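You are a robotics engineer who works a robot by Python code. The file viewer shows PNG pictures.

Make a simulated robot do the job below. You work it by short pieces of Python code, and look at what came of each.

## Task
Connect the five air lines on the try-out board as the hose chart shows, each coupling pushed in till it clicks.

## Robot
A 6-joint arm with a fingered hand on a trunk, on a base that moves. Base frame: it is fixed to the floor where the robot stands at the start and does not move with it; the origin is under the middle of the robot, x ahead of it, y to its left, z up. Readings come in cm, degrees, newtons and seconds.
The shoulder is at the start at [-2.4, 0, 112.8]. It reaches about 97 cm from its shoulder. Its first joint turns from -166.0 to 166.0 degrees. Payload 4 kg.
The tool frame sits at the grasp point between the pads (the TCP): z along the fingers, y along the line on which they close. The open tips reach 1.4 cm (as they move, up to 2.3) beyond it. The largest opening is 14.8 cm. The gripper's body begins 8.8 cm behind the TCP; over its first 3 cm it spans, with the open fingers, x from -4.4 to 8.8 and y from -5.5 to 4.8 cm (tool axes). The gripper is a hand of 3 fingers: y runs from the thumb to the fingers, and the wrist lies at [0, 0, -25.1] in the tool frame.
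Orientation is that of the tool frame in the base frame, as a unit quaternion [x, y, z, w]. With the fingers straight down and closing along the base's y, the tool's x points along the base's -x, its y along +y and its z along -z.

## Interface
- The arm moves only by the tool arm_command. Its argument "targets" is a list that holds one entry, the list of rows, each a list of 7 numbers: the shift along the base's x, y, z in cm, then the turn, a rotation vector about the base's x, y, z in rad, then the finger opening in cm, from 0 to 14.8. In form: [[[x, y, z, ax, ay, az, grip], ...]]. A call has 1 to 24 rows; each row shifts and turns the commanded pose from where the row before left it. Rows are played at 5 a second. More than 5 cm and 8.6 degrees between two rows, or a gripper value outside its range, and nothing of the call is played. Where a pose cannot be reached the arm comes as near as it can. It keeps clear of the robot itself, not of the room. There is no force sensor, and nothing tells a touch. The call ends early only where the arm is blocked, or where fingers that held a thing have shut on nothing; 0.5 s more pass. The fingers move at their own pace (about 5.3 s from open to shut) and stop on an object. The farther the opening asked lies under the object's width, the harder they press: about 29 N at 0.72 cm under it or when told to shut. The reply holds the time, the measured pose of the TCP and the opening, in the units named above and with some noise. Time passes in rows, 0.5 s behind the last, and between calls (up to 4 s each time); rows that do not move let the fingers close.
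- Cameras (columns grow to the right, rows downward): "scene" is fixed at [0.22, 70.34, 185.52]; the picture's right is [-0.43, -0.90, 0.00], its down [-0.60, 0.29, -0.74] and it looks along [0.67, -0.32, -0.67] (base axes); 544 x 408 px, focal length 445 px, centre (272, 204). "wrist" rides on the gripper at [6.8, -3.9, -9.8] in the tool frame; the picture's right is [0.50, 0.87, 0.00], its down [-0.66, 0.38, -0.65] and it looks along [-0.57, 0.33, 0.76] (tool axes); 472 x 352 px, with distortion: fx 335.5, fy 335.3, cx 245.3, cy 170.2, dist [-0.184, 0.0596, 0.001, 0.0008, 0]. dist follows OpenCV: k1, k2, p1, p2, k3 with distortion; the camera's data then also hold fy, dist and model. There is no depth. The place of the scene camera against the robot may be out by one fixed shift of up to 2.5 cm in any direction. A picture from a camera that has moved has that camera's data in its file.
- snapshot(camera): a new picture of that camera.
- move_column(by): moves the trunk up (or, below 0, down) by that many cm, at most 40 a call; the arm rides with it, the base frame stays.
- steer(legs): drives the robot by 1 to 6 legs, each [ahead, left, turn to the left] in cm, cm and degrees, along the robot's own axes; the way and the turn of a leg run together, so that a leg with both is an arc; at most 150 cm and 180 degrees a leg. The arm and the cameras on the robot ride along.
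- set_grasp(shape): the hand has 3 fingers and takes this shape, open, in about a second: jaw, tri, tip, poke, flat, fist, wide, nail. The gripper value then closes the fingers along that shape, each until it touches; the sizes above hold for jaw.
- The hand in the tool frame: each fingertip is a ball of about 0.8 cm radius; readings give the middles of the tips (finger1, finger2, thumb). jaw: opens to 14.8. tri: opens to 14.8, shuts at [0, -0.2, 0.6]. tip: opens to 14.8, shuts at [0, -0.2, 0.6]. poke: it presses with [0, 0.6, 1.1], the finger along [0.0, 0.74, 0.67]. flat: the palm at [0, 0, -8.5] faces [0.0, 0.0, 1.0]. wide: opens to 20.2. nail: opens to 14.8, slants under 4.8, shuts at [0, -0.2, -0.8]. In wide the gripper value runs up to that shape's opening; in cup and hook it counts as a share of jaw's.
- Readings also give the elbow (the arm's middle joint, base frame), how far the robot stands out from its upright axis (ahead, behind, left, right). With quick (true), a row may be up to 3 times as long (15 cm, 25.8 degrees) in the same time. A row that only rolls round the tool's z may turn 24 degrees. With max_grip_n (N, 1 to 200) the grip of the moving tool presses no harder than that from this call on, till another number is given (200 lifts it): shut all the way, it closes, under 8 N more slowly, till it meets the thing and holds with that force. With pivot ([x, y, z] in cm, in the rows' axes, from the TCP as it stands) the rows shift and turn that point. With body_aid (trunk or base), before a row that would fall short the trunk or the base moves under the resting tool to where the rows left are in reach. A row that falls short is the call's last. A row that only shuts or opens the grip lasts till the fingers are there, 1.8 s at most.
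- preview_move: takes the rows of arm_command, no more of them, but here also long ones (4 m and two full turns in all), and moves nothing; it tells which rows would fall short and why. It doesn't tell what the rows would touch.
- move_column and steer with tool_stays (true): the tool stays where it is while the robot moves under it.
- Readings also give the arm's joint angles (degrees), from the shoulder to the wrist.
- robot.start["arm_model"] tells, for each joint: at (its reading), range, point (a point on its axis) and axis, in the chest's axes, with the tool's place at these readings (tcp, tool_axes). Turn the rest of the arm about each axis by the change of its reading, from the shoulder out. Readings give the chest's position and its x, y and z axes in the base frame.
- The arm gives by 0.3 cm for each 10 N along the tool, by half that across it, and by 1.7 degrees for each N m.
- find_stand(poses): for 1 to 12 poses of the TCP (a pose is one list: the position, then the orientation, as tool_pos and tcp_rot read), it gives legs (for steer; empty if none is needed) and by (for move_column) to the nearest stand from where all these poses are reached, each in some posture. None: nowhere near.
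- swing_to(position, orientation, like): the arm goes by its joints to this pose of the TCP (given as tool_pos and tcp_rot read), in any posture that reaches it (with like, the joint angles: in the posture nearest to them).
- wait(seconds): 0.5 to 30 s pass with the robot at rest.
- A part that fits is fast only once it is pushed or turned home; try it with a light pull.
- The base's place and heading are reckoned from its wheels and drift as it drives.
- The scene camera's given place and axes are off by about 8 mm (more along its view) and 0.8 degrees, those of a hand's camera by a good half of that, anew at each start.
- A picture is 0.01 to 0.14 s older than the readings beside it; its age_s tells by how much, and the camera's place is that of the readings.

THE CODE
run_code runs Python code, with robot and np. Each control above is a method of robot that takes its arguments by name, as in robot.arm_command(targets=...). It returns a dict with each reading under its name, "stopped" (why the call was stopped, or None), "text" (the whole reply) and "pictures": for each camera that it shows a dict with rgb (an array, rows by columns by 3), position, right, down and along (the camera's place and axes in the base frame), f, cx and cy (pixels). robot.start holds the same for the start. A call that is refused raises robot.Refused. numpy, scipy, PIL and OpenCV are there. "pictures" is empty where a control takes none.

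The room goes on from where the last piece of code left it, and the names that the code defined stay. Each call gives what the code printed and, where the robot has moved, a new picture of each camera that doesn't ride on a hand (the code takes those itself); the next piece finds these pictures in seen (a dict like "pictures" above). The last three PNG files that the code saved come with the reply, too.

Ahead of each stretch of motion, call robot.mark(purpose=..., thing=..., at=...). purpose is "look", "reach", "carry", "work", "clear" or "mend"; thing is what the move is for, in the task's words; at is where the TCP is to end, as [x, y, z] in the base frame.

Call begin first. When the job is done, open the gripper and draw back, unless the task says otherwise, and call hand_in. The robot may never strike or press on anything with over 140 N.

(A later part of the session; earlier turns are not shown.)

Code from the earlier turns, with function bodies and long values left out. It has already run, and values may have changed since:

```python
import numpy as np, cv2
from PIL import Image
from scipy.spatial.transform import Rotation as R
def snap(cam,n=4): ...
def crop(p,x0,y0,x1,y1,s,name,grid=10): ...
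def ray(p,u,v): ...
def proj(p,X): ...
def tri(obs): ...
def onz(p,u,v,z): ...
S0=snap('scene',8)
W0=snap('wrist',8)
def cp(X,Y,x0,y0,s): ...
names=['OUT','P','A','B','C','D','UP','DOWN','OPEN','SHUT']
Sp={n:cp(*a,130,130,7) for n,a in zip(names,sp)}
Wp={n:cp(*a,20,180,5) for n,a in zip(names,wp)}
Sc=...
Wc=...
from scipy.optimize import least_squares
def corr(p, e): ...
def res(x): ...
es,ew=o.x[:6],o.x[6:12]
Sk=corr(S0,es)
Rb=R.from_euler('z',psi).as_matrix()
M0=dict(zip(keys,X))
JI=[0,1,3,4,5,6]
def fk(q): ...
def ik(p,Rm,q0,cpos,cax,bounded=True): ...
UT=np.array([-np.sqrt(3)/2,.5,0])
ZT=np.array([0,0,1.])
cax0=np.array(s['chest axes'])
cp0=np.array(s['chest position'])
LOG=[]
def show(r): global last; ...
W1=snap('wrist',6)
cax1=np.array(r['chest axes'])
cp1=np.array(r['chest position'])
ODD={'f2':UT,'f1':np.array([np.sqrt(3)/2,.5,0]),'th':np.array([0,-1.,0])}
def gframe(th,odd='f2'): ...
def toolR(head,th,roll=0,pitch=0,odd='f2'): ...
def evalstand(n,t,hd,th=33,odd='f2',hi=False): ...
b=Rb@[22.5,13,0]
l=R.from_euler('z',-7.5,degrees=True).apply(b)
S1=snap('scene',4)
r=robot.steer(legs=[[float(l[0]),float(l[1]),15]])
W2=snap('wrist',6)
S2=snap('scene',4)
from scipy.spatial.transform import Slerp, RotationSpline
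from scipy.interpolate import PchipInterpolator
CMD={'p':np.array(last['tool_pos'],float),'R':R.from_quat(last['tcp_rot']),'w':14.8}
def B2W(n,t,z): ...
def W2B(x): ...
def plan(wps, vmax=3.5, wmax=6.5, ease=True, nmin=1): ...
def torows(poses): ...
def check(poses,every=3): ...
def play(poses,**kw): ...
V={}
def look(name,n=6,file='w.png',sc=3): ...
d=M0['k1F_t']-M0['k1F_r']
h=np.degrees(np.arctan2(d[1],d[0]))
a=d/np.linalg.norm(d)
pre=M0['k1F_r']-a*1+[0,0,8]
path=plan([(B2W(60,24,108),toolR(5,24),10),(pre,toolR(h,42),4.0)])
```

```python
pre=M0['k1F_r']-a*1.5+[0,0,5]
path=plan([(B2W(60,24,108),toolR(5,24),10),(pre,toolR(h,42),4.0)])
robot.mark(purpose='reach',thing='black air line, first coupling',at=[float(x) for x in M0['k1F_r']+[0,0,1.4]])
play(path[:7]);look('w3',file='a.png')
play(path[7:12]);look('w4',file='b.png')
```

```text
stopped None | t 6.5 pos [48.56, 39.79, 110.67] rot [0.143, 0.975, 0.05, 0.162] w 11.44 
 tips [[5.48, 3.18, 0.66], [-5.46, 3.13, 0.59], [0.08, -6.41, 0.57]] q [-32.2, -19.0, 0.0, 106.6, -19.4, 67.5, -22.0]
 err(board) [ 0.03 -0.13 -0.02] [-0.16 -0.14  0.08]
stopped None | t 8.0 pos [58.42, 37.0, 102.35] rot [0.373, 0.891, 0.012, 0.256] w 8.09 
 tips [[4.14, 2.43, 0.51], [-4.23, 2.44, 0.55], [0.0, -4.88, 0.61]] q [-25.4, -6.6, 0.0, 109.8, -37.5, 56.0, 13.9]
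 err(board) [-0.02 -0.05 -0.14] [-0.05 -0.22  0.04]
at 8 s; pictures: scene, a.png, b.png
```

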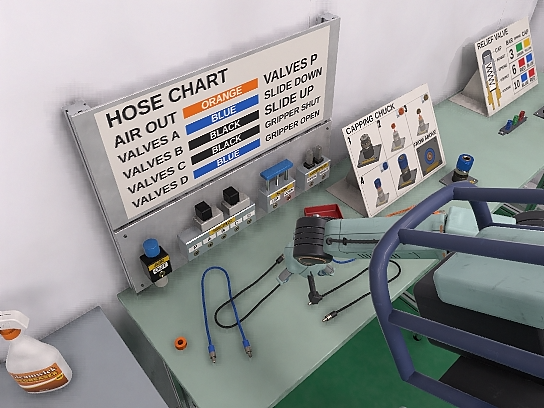

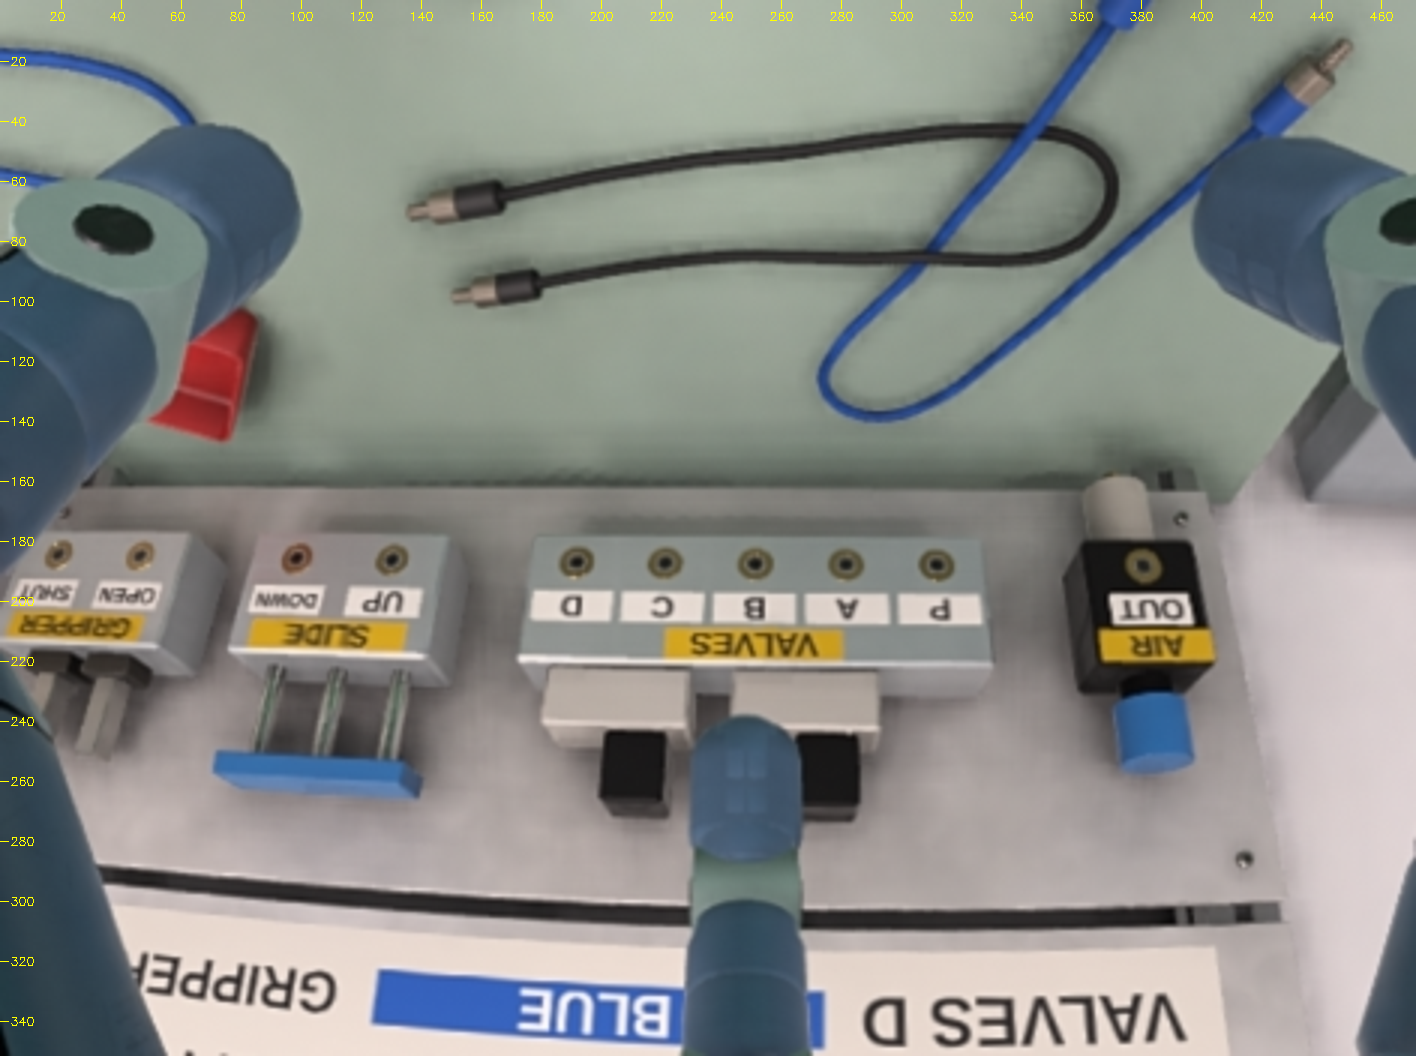

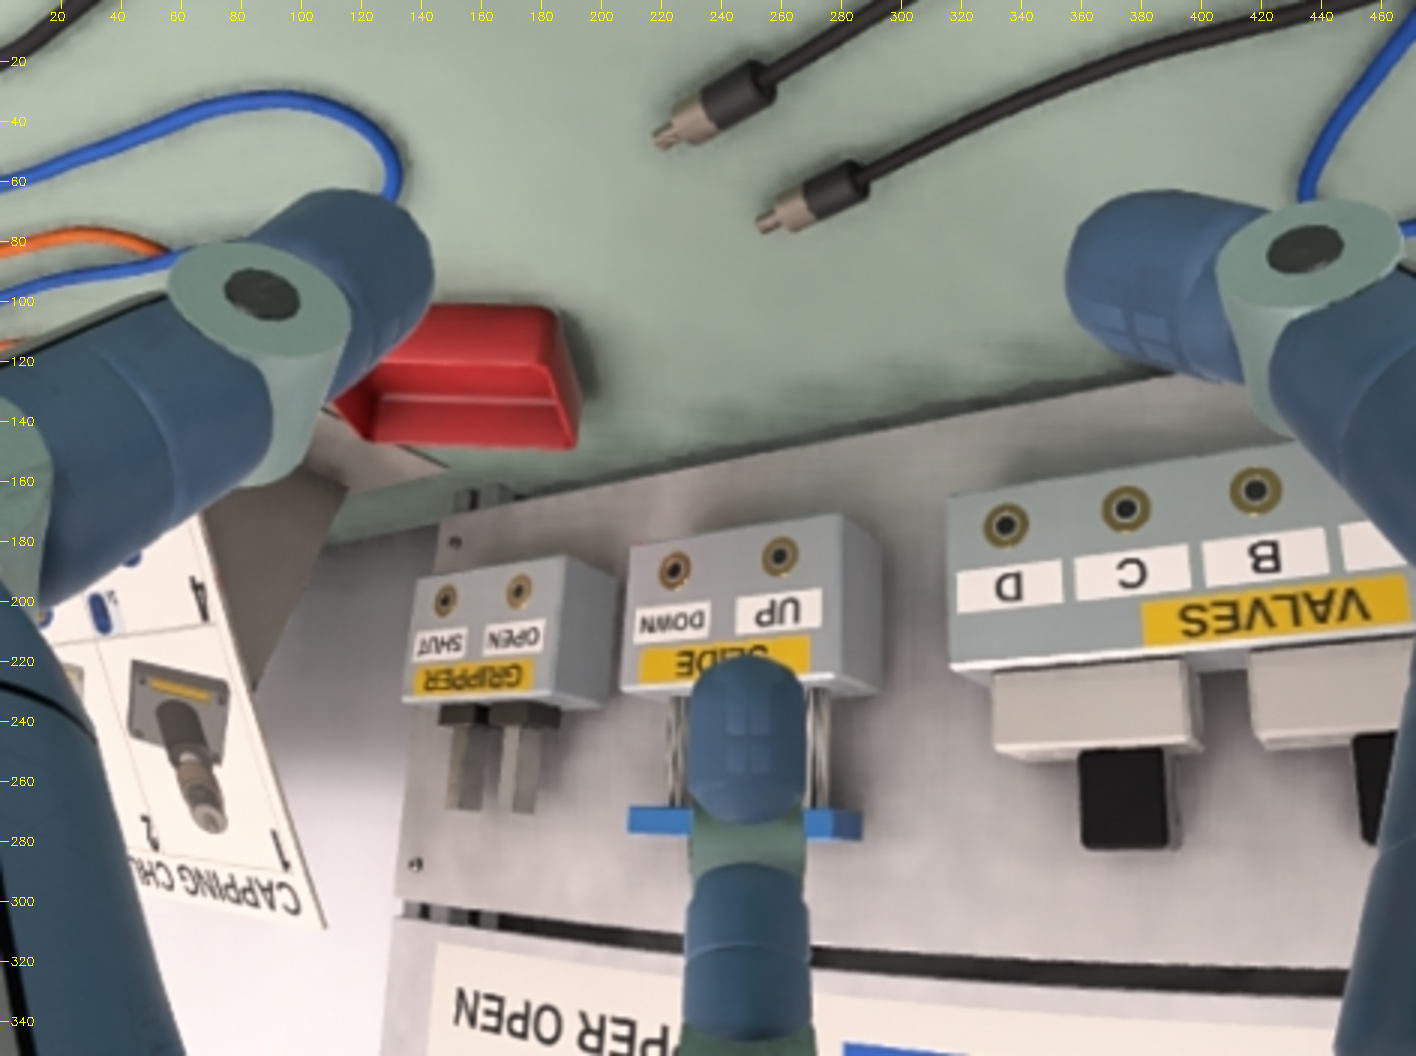

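```python
from scipy.ndimage import map_coordinates, gaussian_filter
def samp(img,uv): 
    return np.stack([map_coordinates(img[...,c].astype(float),[uv[:,1],uv[:,0]],order=1,mode='nearest') for c in range(3)],1)
def findport(p,Xp,uv0=None,rng=.5):
    # radial symmetry search on the face plane; returns pixel, score
    nrm=Rb[:,0];e1=Rb[:,1];e2=Rb[:,2]
    if uv0 is not None:
        o_,d_=ray(p,*uv0);Xp=o_+d_*((Xp-o_)@nrm)/(d_@nrm)
    rr=np.arange(.1,1.12,.06);aa=np.linspace(0,2*np.pi,36,endpoint=False)
    off=(rr[:,None,None]*(np.cos(aa)[None,:,None]*e1+np.sin(aa)[None,:,None]*e2)).reshape(-1,3)
    img=p['rgb'].astype(float)
    def vals(c): return samp(img,proj(p,Xp+c[0]*e1+c[1]*e2+off)).reshape(len(rr),len(aa),3)
    def f(c):
        v=vals(c);return ((v-v.mean(1,keepdims=True))*np.sqrt(rr)[:,None,None]).ravel()/(v.mean(1).std(0).mean()+1)
    g=np.arange(-rng,rng+.01,.125);best=min(((np.sum(f([x,y])**2),x,y) for x in g for y in g))
    o=least_squares(f,best[1:],diff_step=None,x_scale=.1,jac='3-point')
    return proj(p,Xp+o.x[0]*e1+o.x[1]*e2)[0],float(np.sqrt(np.mean(o.fun**2))),vals(o.x).mean(1)
V['w0']=W0;V['w1']=W1
seed={'w0':{n:Wp[n] for n in names},
'w1':{n:cp(*a_,0,0,3) for n,a_ in dict(OUT=(847,919),A=(660,896),B=(602,887),C=(542,878),D=(482,869),UP=(351,845),DOWN=(279,832),OPEN=(151,806)).items()},
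'w2':{n:cp(*a_,0,0,3) for n,a_ in dict(OUT=(452,729),P=(289,670),A=(216,643),B=(143,615),C=(68,587)).items()},
'w3':{n:cp(*a_,0,0,3) for n,a_ in zip(names,[(1143,566),(936,565),(846,564),(755,563),(665,563),(576,562),(392,559),(296,558),(140,555),(58,553)])},
'w4':{n:cp(*a_,0,0,3) for n,a_ in zip(names[3:],[(1255,490),(1126,508),(1006,525),(779,555),(674,570),(518,591),(444,600)])}}
OBS={}
for v,dd in seed.items():
    for n,uv in dd.items():
        u2,sc,prof=findport(V[v],M0[n],uv,.25);OBS[v,n]=(u2,.25);print(v,n,(u2-uv).round(2),round(sc,2),end=' | ')
    print()
print(findport(V['w4'],M0['C'],seed['w4']['C'])[2].round(0))
for n in names: OBS['s0',n]=(findport(Sk,M0[n],Sp[n],.125)[0],.5)
V['s0']=S0
crop(V['w4'],205,5,305,90,12,'a.png');crop(V['w3'],125,50,195,110,16,'b.png')
```

```text
w0 OUT [0.1  0.18] 0.23 | w0 P [ 0.25 -0.02] 0.2 | w0 A [0.06 0.13] 0.15 | w0 B [ 0.17 -0.03] 0.11 | w0 C [ 0.14 -0.13] 0.18 | w0 D [-0.04  0.03] 0.13 | w0 UP [-0.1   0.17] 0.14 | w0 DOWN [0.12 0.08] 0.17 | w0 OPEN [ 0.01 -0.03] 0.21 | w0 SHUT [-0.09  0.07] 0.22 | 
w1 OUT [0.18 0.49] 0.16 | w1 A [0.18 0.14] 0.11 | w1 B [0.12 0.32] 0.11 | w1 C [0.33 0.26] 0.11 | w1 D [0.29 0.02] 0.12 | w1 UP [0.17 0.35] 0.12 | w1 DOWN [0.07 0.12] 0.12 | w1 OPEN [0.25 0.37] 0.13 | 
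w2 OUT [0.32 0.31] 0.18 | w2 P [0.07 0.43] 0.13 | w2 A [0.3  0.42] 0.13 | w2 B [0.07 0.38] 0.12 | w2 C [0.25 0.26] 0.15 | 
w3 OUT [0.22 0.01] 0.13 | w3 P [0.33 0.01] 0.11 | w3 A [0.03 0.12] 0.09 | w3 B [0.18 0.28] 0.1 | w3 C [0.09 0.  ] 0.08 | w3 D [ 0.33 -0.09] 0.15 | w3 UP [0.02 0.28] 0.1 | w3 DOWN [0.29 0.06] 0.12 | w3 OPEN [0.   0.12] 0.15 | w3 SHUT [0.15 0.46] 0.19 | 
w4 B [0.26 0.14] 0.11 | w4 C [0.05 0.26] 0.09 | w4 D [-0.    0.17] 0.08 | w4 UP [0.23 0.4 ] 0.1 | w4 DOWN [0.22 0.13] 0.15 | w4 OPEN [0.16 0.03] 0.15 | w4 SHUT [0.41 0.26] 0.11 | 
[[ 36.  38.  35.]
 [ 35.  37.  34.]
 [ 37.  38.  35.]
 [ 52.  52.  47.]
 [ 77.  76.  68.]
 [107. 103.  92.]
 [125. 119. 103.]
 [118. 110.  88.]
 [106.  97.  70.]
 [ 99.  90.  59.]
 [ 97.  87.  56.]
 [100.  91.  62.]
 [109. 103.  78.]
 [126. 122. 103.]
 [141. 140. 126.]
 [148. 149. 140.]
 [150. 152. 146.]]
at 8 s; pictures: a.png, b.png
```

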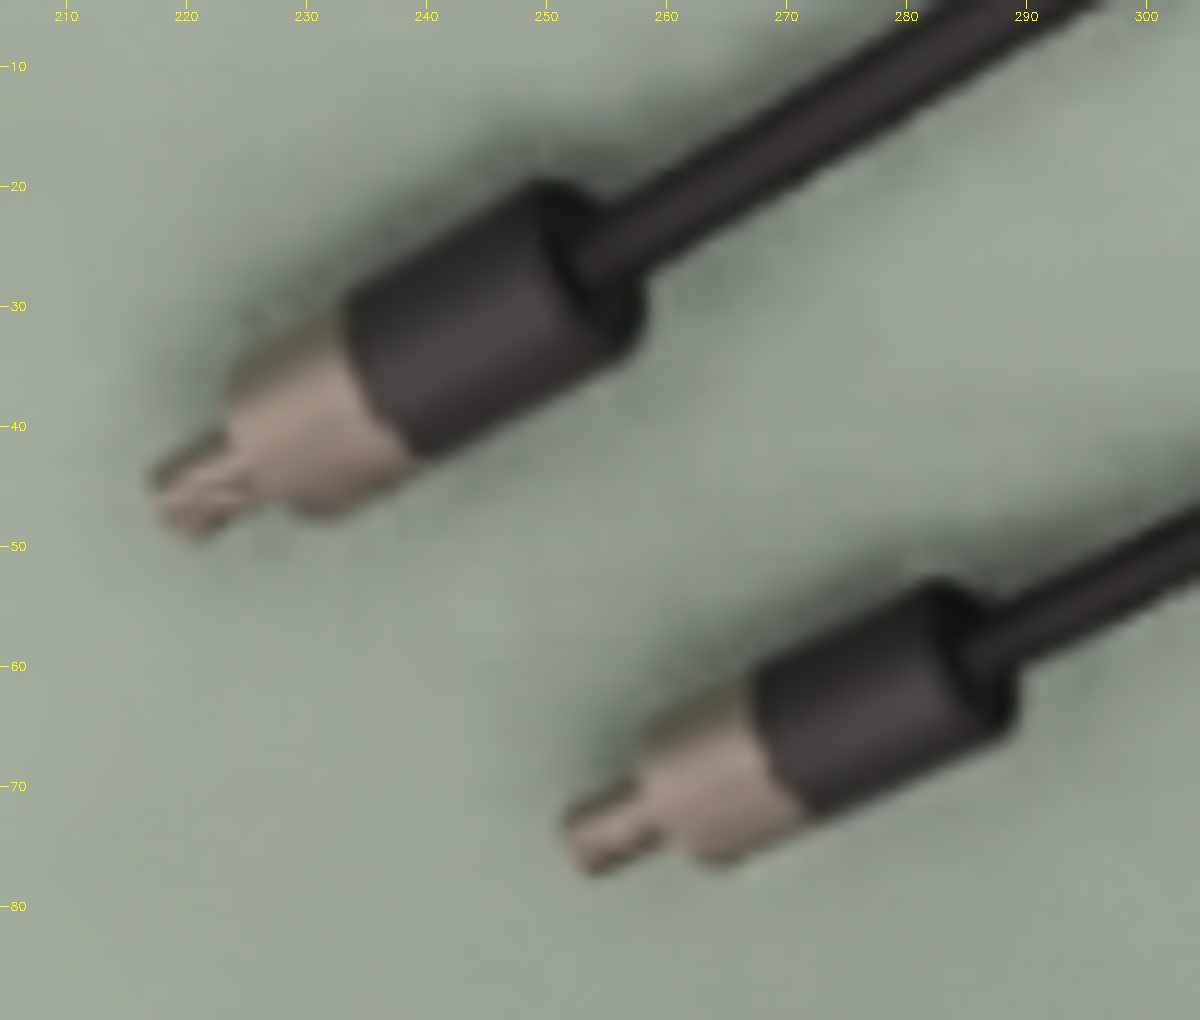

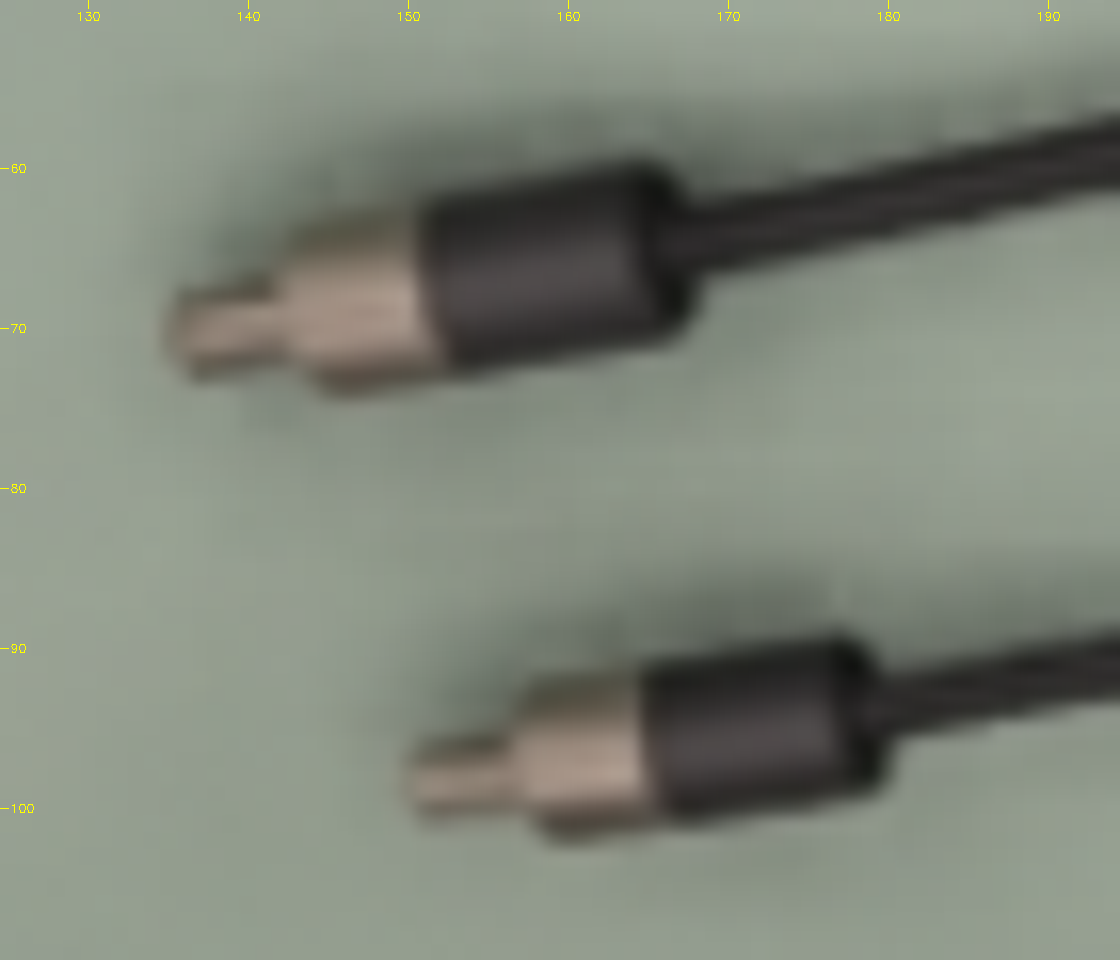

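```python
for k in Wc: OBS['w0',k]=(np.array(Wc[k]),.7);OBS['s0',k]=(np.array(Sc[k]),.7)
for k,uv in dict(k1N_r=(594,270),k1N_t=(182,503),k1F_r=(976,657),k1F_t=(588,838)).items(): OBS['w4',k]=(np.array(cp(*uv,205,5,12)),.5)
for k,uv in dict(k1N_r=(662,248),k1N_t=(183,335),k1F_r=(864,714),k1F_t=(417,783)).items(): OBS['w3',k]=(np.array(cp(*uv,125,50,16)),.5)
for v,k,uv in [('w3','scrTL',(1244,859)),('w2','scrTL',(459,987)),('w0','scrTL',(880,932)),('w3','scrBL',(1181,518)),('w2','scrBL',(509,721)),('w1','scrBL',(875,891)),
   ('w2','b1L_t',(669,381)),('w2','b1R_t',(581,252)),('w3','b1L_t',(1346,45)),('w2','nut',(645,522)),('w1','nut',(973,740))]: OBS[v,k]=(np.array(cp(*uv,0,0,3))+.2,.7)
PRE={'w0','w1','s0'}
EW=ew.copy();ES=es.copy();PTS=dict(M0)
CAMT=None
def camtool(p):
    # nominal camera in tool frame
    Q=R.from_quat(p['read']['tcp_rot']).inv()
    return Q.apply(p['position']-p['read']['tool_pos']),Q.apply([p['right'],p['down'],p['along']])
for v in ['w0','w1','w2','w3','w4']: print(camtool(V[v])[0],camtool(V[v])[1].ravel())
print(np.array([robot.snapshot(camera='wrist')['pictures']['wrist']['position'] for i in range(5)]))
EXTRA=[]
def BA(verbose=True):
    global EW,ES,PTS,ODO,DV,COV
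    ks=sorted({k for v,k in OBS});vs=sorted({v for v,k in OBS});ki={k:i for i,k in enumerate(ks)}
    by={v:[k for vv,k in OBS if vv==v] for v in vs};pi=[ki[n] for n in names]
    def f(x,det=False):
        ew_,es_,od=x[:6],x[6:12],x[12:15];dv=x[15:15+6*len(vs)].reshape(-1,6);X=x[15+6*len(vs):].reshape(-1,3)
        r=[es_[:3]/1.8,es_[3:]/np.radians(.6),ew_[:3]/.35,ew_[3:]/np.radians(.35),od/[.6,.6,.01],(dv/([.04]*3+[np.radians(.07)]*3)).ravel()]
        Xo=R.from_euler('z',od[2]).apply(X-[18,18,0])+[18+od[0],18+od[1],0]
        for i,v in enumerate(vs):
            c=corr(V[v],(es_ if v[0]=='s' else ew_)+dv[i]);idx=[ki[k] for k in by[v]]
            e=proj(c,(Xo if v in PRE or v[0]=='s' else X)[idx])-[OBS[v,k][0] for k in by[v]]
            if det: print(v,round(float(np.sqrt((e**2).mean())),2),end='; ')
            r.append((e/np.array([OBS[v,k][1] for k in by[v]])[:,None]).ravel())
        P=X[pi];r.append((P[:,2]-P[:,2].mean())/.02)
        dd=P[0]-P[9];nn=np.array([dd[1],-dd[0],0]);nn/=np.linalg.norm(nn);r.append(((P-P.mean(0))@nn)/.05)
        for g in EXTRA:r.append(g(ew_))
        return np.concatenate(r)
    o=least_squares(f,np.r_[EW,ES,0,0,0,np.zeros(6*len(vs)),np.array([PTS[k] for k in ks]).ravel()],method='lm')
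    x=o.x;EW,ES,ODO=x[:6],x[6:12],x[12:15];DV=dict(zip(vs,x[15:15+6*len(vs)].reshape(-1,6)));X=x[15+6*len(vs):].reshape(-1,3);PTS.update(zip(ks,X))
    sd=np.sqrt(np.diag(np.linalg.inv(o.jac.T@o.jac)));sx=sd[15+6*len(vs):].reshape(-1,3)
    f(x,True);print('\ncost',o.cost,len(o.fun)-len(x),'EW',EW[:3],np.degrees(EW[3:]),'sd',sd[:3],np.degrees(sd[3:6]),'odo',ODO)
    dd=PTS['OUT']-PTS['SHUT'];print('board heading',np.degrees(np.arctan2(-dd[0],dd[1])))
    if verbose:
        for k in (ks if verbose==2 else names):print(k,W2B(PTS[k]),sx[ki[k]].round(2))
BA(2)
```

```text
[ 6.741 -4.02  -9.744] [ 0.501  0.866 -0.002 -0.656  0.378 -0.653 -0.565  0.328  0.757]
[ 6.799 -3.72  -9.666] [ 0.499  0.866  0.001 -0.656  0.379 -0.653 -0.566  0.325  0.758]
[ 6.902 -3.93  -9.817] [ 0.498  0.867  0.    -0.656  0.377 -0.653 -0.567  0.326  0.757]
[ 6.785 -3.898 -9.642] [ 0.501  0.866  0.    -0.656  0.38  -0.652 -0.565  0.326  0.758]
[  6.848  -3.956 -10.027] [ 0.5    0.866  0.    -0.655  0.378 -0.654 -0.566  0.327  0.757]
[[ 47.1   40.45 107.15]
 [ 47.1   40.45 107.15]
 [ 47.1   40.45 107.15]
 [ 47.1   40.45 107.15]
 [ 47.1   40.45 107.15]]
s0 0.21; w0 0.19; w1 0.07; w2 0.14; w3 0.13; w4 0.1; 
cost 22.211129502384782 135 EW [0.158 0.333 0.614] [ 0.04   0.134 -0.4  ] sd [0.181 0.27  0.185] [0.141 0.211 0.144] odo [-0.242 -0.04  -0.008]
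board heading 15.747208006132777
A [91.706 30.057 94.658] [0.22 0.24 0.32]
B [91.756 25.593 94.66 ] [0.21 0.23 0.32]
C [91.815 21.105 94.661] [0.21 0.23 0.32]
D [91.877 16.62  94.658] [0.2  0.23 0.32]
DOWN [92.062  1.481 94.66 ] [0.19 0.24 0.32]
OPEN [92.183 -8.073 94.663] [0.2  0.26 0.32]
OUT [91.539 45.015 94.662] [0.26 0.26 0.32]
P [91.652 34.55  94.659] [0.23 0.24 0.32]
SHUT [ 92.268 -13.476  94.666] [0.21 0.27 0.32]
UP [91.998  6.854 94.66 ] [0.19 0.23 0.32]
b1L_r [71.519 44.888 86.133] [0.34 0.27 0.49]
b1L_t [67.524 46.798 86.088] [0.26 0.26 0.39]
b1R_r [67.05  37.837 86.579] [0.31 0.25 0.5 ]
b1R_t [63.021 39.381 85.973] [0.28 0.23 0.5 ]
k1F_r [80.706 15.663 86.256] [0.35 0.21 0.42]
k1F_t [81.882 11.36  85.915] [0.34 0.22 0.4 ]
k1N_r [75.418 15.097 86.275] [0.3  0.2  0.41]
k1N_t [76.249 10.938 86.171] [0.28 0.21 0.39]
k2F_r [64.021 14.647 86.563] [0.35 0.22 0.58]
k2F_t [64.618 18.912 86.138] [0.33 0.22 0.57]
k2N_r [58.163 15.314 86.441] [0.32 0.22 0.6 ]
k2N_t [58.681 19.605 86.214] [0.3  0.22 0.58]
nut [76.624 50.155 86.805] [0.32 0.28 0.41]
scrBL [95.792 49.559 89.401] [0.65 0.52 0.55]
scrTL [ 95.988  49.648 108.376] [0.46 0.39 0.36]
at 8 s; pictures: none, as the robot has not moved
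```

```python
CT=np.array([6.8,-3.92,-9.78]);CR=np.array([[.5,.866,0],[-.6556,.3785,-.6533],[-.5658,.3267,.757]]).T
U_,_,V_=np.linalg.svd(CR);CR=U_@V_
def tcp_of(p):
    M=np.stack([p['right'],p['down'],p['along']],1);Q=R.from_matrix(M@CR.T);return p['position']-Q.apply(CT),Q
for v in['w3','w4']:
    P,Q=tcp_of(V[v]);print(W2B(P-V[v]['cmd']['p']),np.degrees(W2B((Q*V[v]['cmd']['R'].inv()).as_rotvec())))
def camT(e=None):
    c={k:W0[k] for k in('f','fy','cx','cy','dist')};c.update(position=CT,right=CR[:,0],down=CR[:,1],along=CR[:,2]);return corr(c,EW if e is None else e)
def sph(c,X,rad,n=60):
    d=X-c['position'];L=np.linalg.norm(d);d/=L;u=np.cross(d,c['down']);u/=np.linalg.norm(u);v=np.cross(d,u);aa=np.linspace(0,2*np.pi,n)
    return proj(c,X-d*rad**2/L+rad*np.sqrt(1-(rad/L)**2)*(np.outer(np.cos(aa),u)+np.outer(np.sin(aa),v)))
def over(p,lines,box,sc,file,pts=(),gain=1.):
    x0,y0,x1,y1=[int(v) for v in box];H,Wd=p['rgb'].shape[:2];x0=max(x0,0);y0=max(y0,0);x1=min(x1,Wd);y1=min(y1,H)
    q=dict(p);q['rgb']=(255*(p['rgb']/255.)**(1/gain)).astype(np.uint8)
    crop(q,x0,y0,x1,y1,sc,file,10 if sc>4 else 20);a=np.array(Image.open(file))
    for l in lines: cv2.polylines(a,[((l-[x0,y0]+.5)*sc*16).astype(np.int32)],False,(255,40,40),1,cv2.LINE_AA,4)
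    for u in pts: cv2.circle(a,tuple(int(k) for k in (np.array(u)-[x0,y0]+.5)*sc),2,(0,255,0),-1)
    Image.fromarray(a).save(file)
c=camT()
over(V['w4'],[sph(c,np.array(t),.8) for t in V['w4']['read']['fingertips']],(30,40,472,300),4,'a.png')
over(V['w3'],[sph(c,np.array(t),.8) for t in V['w3']['read']['fingertips']],(0,20,472,300),3,'b.png')
```

```text
[ 0.092 -0.121 -0.162] [-0.18  -0.055  0.119]
[-0.17   0.033  0.051] [-0.079 -0.24   0.022]
at 8 s; pictures: a.png, b.png
```

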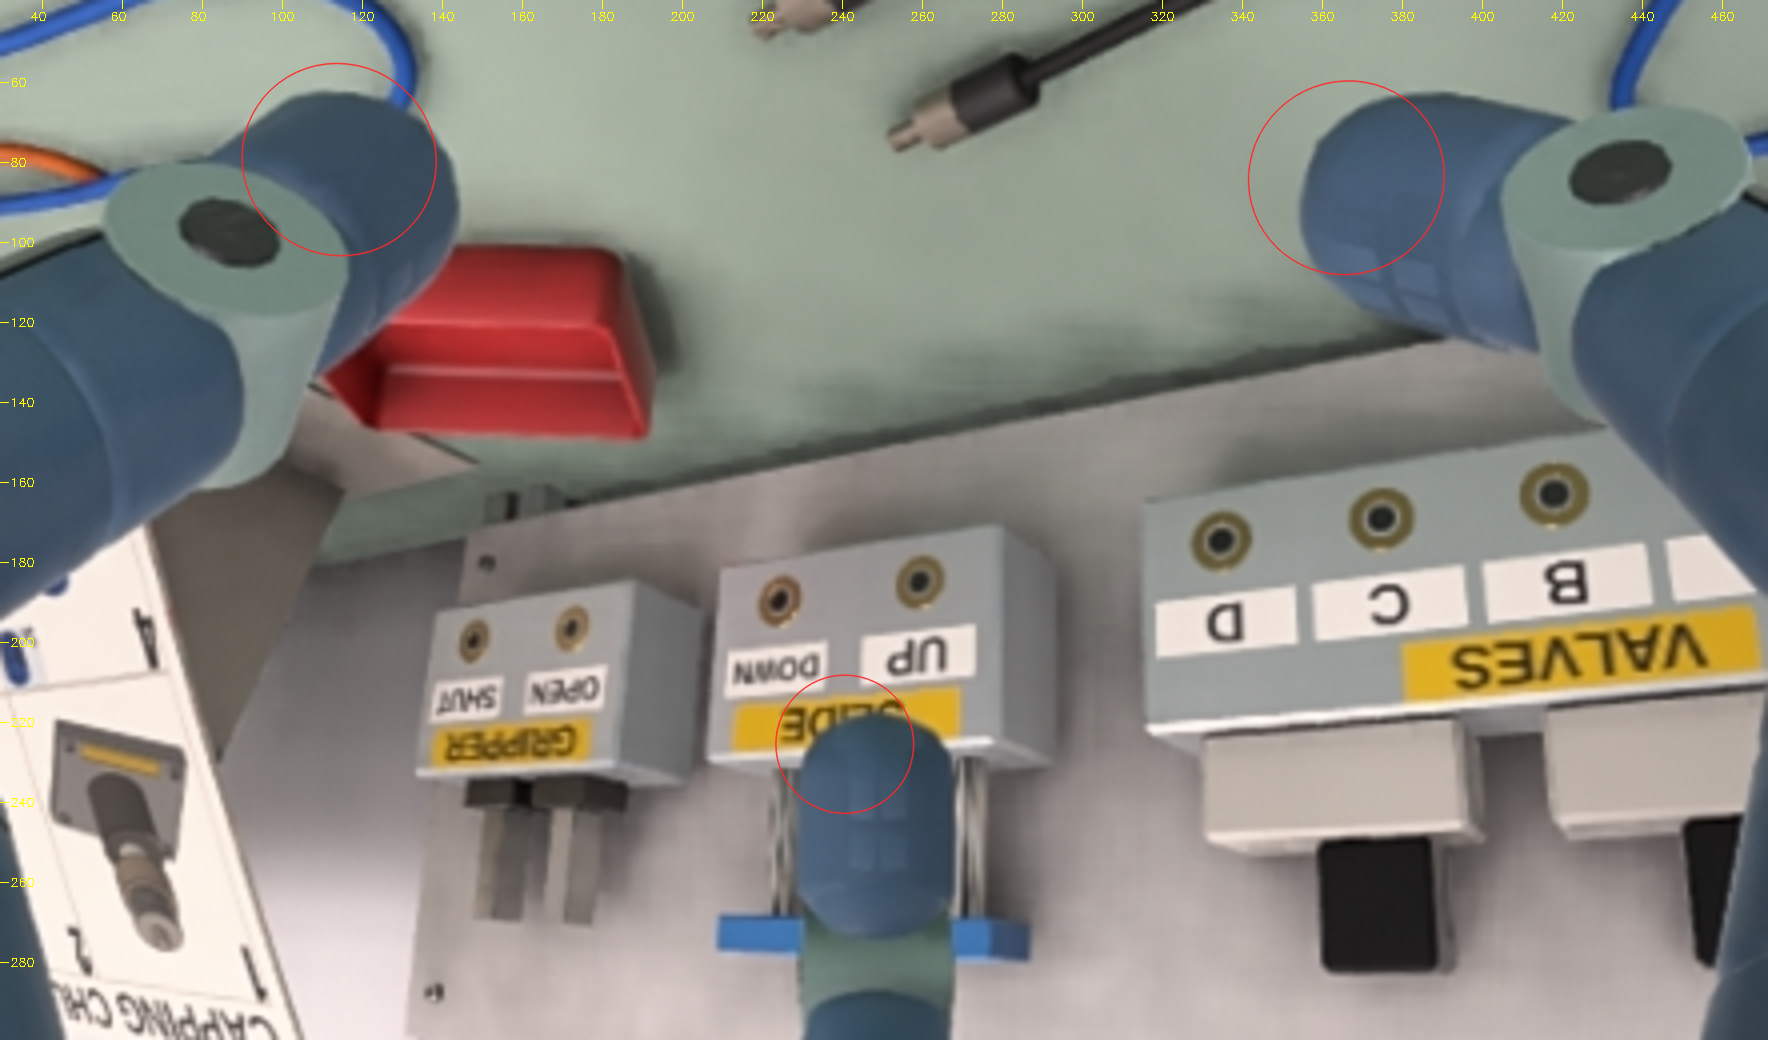

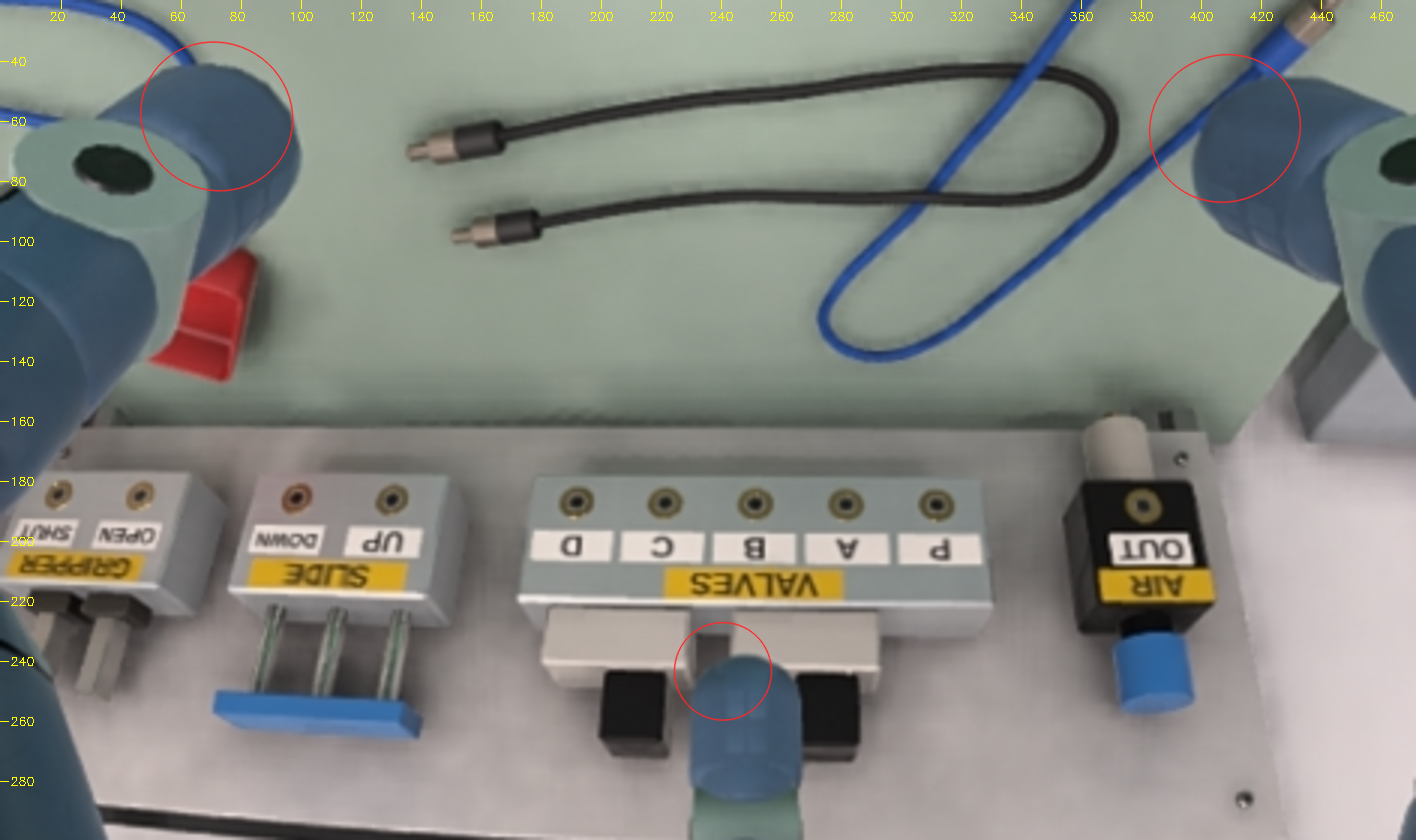

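```python
def fuse(p,usecmd=True):
    if 'raw' not in p: p['raw']=tcp_of(p)
    P,Q=p['raw'];Ps=[P,np.array(p['read']['tool_pos'])];Qs=[Q,R.from_quat(p['read']['tcp_rot'])];wq=[1,1];wp_=[1,1]
    if usecmd and 'cmd' in p: Ps.append(p['cmd']['p']);wp_.append(2.)
    P=np.average(Ps,0,wp_);Q=R.concatenate(Qs).mean(wq)
    p['P'],p['Q']=P,Q;p['position']=P+Q.apply(CT);p['right'],p['down'],p['along']=(Q.as_matrix()@CR).T
for v in V:
    if v[0]=='w':fuse(V[v])
def look(name,n=6,file='w.png',sc=3,usecmd=True):
    p=snap('wrist',n);p['read']=LOG[-1];p['cmd']=dict(CMD);fuse(p,usecmd);V[name]=p
    if file: crop(p,0,0,472,352,sc,file,20)
    return p
TIPE=[]
def tipedges(v,i,c0,a0,a1,n=9):
    p=V[v];pts=[]
    for a_ in np.radians(np.linspace(a0,a1,n)):
        rr=np.arange(10,36,.25);uv=np.array(c0)+np.outer(rr,[np.cos(a_),-np.sin(a_)])
        val=samp(p['rgb'],uv);dist=np.linalg.norm(val-val[:8].mean(0),axis=1)
        j=np.argmax(dist>35);top=dist[min(j+10,len(dist)-1)];j=np.argmax(dist>top*.55);pts.append(uv[j])
    TIPE.append((v,np.array(p['read']['fingertips'][i]),np.array(pts)));return pts
a4=tipedges('w4',2,(119,87),-20,110)+tipedges('w4',0,(380,88),85,220)+tipedges('w4',1,(248,236),20,160)
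a3=tipedges('w3',2,(74,66),-20,95)+tipedges('w3',0,(423,72),150,220,5)+tipedges('w3',1,(248,256),80,160)
a1=tipedges('w1',2,(26,46),-20,80)+tipedges('w2',0,(476,50),125,210)+tipedges('w2',1,(248,275.5),20,160)
def tipres(e,rho,dl=None):
    c=camT(e);r=[]
    for j,(v,t,pts) in enumerate(TIPE):
        D=np.array([ray(c,*u)[1] for u in pts]);x=t-c['position']+(0 if dl is None else dl[j])
        r.append(np.linalg.norm(np.cross(x,D),axis=1)-rho)
    return np.concatenate(r)
o=least_squares(lambda x:np.r_[tipres(x[:6],x[6],x[7:].reshape(-1,3))/.03,x[:3]/.35,x[3:6]/np.radians(.35),x[7:]/.06],np.r_[np.zeros(6),.8,np.zeros(3*len(TIPE))])
print(o.cost,o.x[:3],np.degrees(o.x[3:6]),o.x[6],np.sqrt(np.diag(np.linalg.inv(o.jac.T@o.jac)))[:7])
rho=o.x[6]
EXTRA[:]=[lambda e:tipres(e,.83)/.16]
BA(2);c=camT()
over(V['w4'],[sph(c,np.array(t),.83) for t in V['w4']['read']['fingertips']],(30,40,472,300),4,'a.png',a4)
```

```text
29.50572905066367 [-0.146 -0.185  1.127] [-0.027  0.035 -0.178] 0.9130732266875576 [0.078 0.064 0.053 0.004 0.005 0.004 0.016]
s0 0.21; w0 0.19; w1 0.08; w2 0.1; w3 0.11; w4 0.08; 
cost 22.297387395826515 212 EW [-0.113 -0.092  0.967] [-0.01  -0.088 -0.312] sd [0.042 0.038 0.057] [0.118 0.145 0.104] odo [-0.09  -0.218 -0.007]
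board heading 15.602552174763533
A [91.928 29.584 94.135] [0.17 0.1  0.1 ]
B [91.967 25.099 94.136] [0.17 0.1  0.1 ]
C [92.015 20.6   94.138] [0.17 0.1  0.1 ]
D [92.064 16.098 94.135] [0.17 0.1  0.1 ]
DOWN [92.211  0.896 94.137] [0.17 0.13 0.1 ]
OPEN [92.309 -8.708 94.14 ] [0.17 0.16 0.1 ]
OUT [91.796 44.574 94.14 ] [0.19 0.13 0.1 ]
P [91.884 34.089 94.137] [0.18 0.11 0.1 ]
SHUT [ 92.379 -14.14   94.143] [0.18 0.18 0.1 ]
UP [92.16   6.294 94.136] [0.16 0.12 0.1 ]
b1L_r [71.742 44.506 85.559] [0.29 0.19 0.39]
b1L_t [67.694 46.421 85.598] [0.18 0.17 0.24]
b1R_r [67.214 37.461 86.038] [0.28 0.17 0.4 ]
b1R_t [63.205 39.006 85.421] [0.23 0.14 0.4 ]
k1F_r [80.835 15.19  85.723] [0.34 0.1  0.29]
k1F_t [82.02  10.861 85.362] [0.33 0.12 0.26]
k1N_r [75.53  14.648 85.741] [0.29 0.1  0.29]
k1N_t [76.37  10.462 85.613] [0.27 0.12 0.25]
k2F_r [64.062 14.256 86.081] [0.34 0.14 0.5 ]
k2F_t [64.681 18.522 85.646] [0.32 0.14 0.48]
k2N_r [58.181 14.956 85.979] [0.31 0.14 0.53]
k2N_t [58.722 19.247 85.743] [0.3  0.14 0.5 ]
nut [76.882 49.763 86.231] [0.26 0.2  0.28]
scrBL [95.993 49.073 88.924] [0.62 0.46 0.44]
scrTL [ 96.152  49.17  107.912] [0.41 0.3  0.19]
at 8 s; pictures: a.png
```

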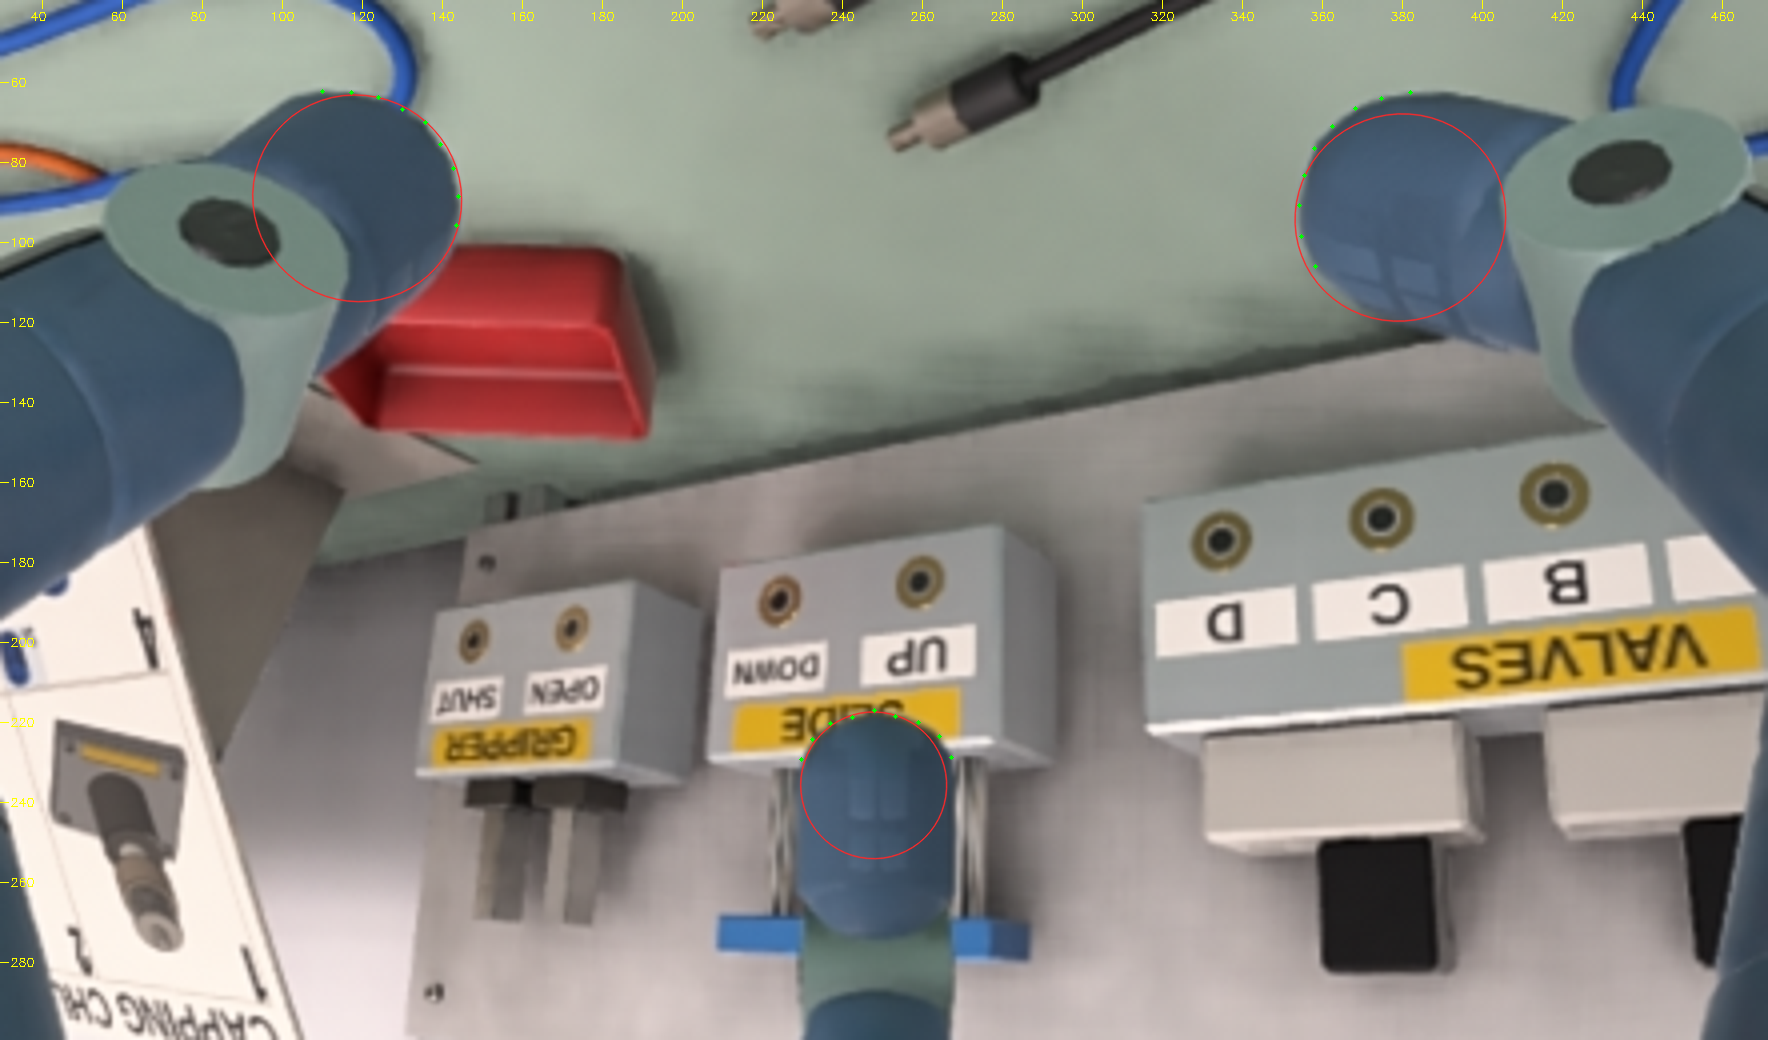

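```python
HB=15.6;Rb=R.from_euler('z',HB,degrees=True).as_matrix()
def Gt(w,odd='f2'): return -.5*(w/2+.8)*ODD[odd]+.6*ZT
def pinchpose(X,head,th,w,odd='f2',roll=0,pitch=0,wcmd=None):
    Rm=toolR(head,th,roll,pitch,odd);return (np.array(X)-Rm@Gt(w,odd),Rm,w if wcmd is None else wcmd)
def hv(h): return np.array([np.cos(np.radians(h)),np.sin(np.radians(h)),0])
def cam(v): return corr(V[v],(ES if v[0]=='s' else EW)+DV.get(v,0))
ZC=85.68
xr=onz(cam('w4'),*OBS['w4','k1F_r'][0],ZC);xt=onz(cam('w4'),*OBS['w4','k1F_t'][0],ZC);d=xt-xr;h=np.degrees(np.arctan2(d[1],d[0]));print(W2B(xr),h,np.linalg.norm(d))
path=plan([pinchpose(xr-hv(h)*1.2+[0,0,3.2],h,42,4.2)]);check(path)
play(path);look('w5')
```

```text
[81.036 14.355 85.68 ] -64.59102287694263 4.113736128433821
2 tcp [70.8 18.4 98.7] cam [ 62.8  27.2 102.5] wr [ 62.1  29.2 119.6] q [-24.   5. 103. -44.  60.  32.] e 0.0 dq 7
5 tcp [76.4 16.5 94.1] cam [71.3 27.6 96.9] wr [ 70.4  30.9 113.8] q [-21.  20.  89. -47.  67.  47.] e 0.0 dq 5
8 tcp [80.9 14.9 90.3] cam [78.9 27.1 92.3] wr [ 78.1  31.4 108.9] q [-19.  34.  72. -47.  77.  56.] e 0.0 dq 4
stopped None | t 10.2 pos [73.97, 36.0, 90.39] rot [0.686, 0.633, -0.109, 0.34] w 4.03 
 tips [[2.38, 1.38, 0.59], [-2.42, 1.36, 0.53], [-0.03, -2.82, 0.6]] q [-18.8, 34.4, 0.0, 71.5, -46.5, 77.0, 55.7]
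 err(board) [-0.02 -0.09  0.09] [ 0.08  0.33 -0.13]
at 10 s; pictures: scene, w.png
```

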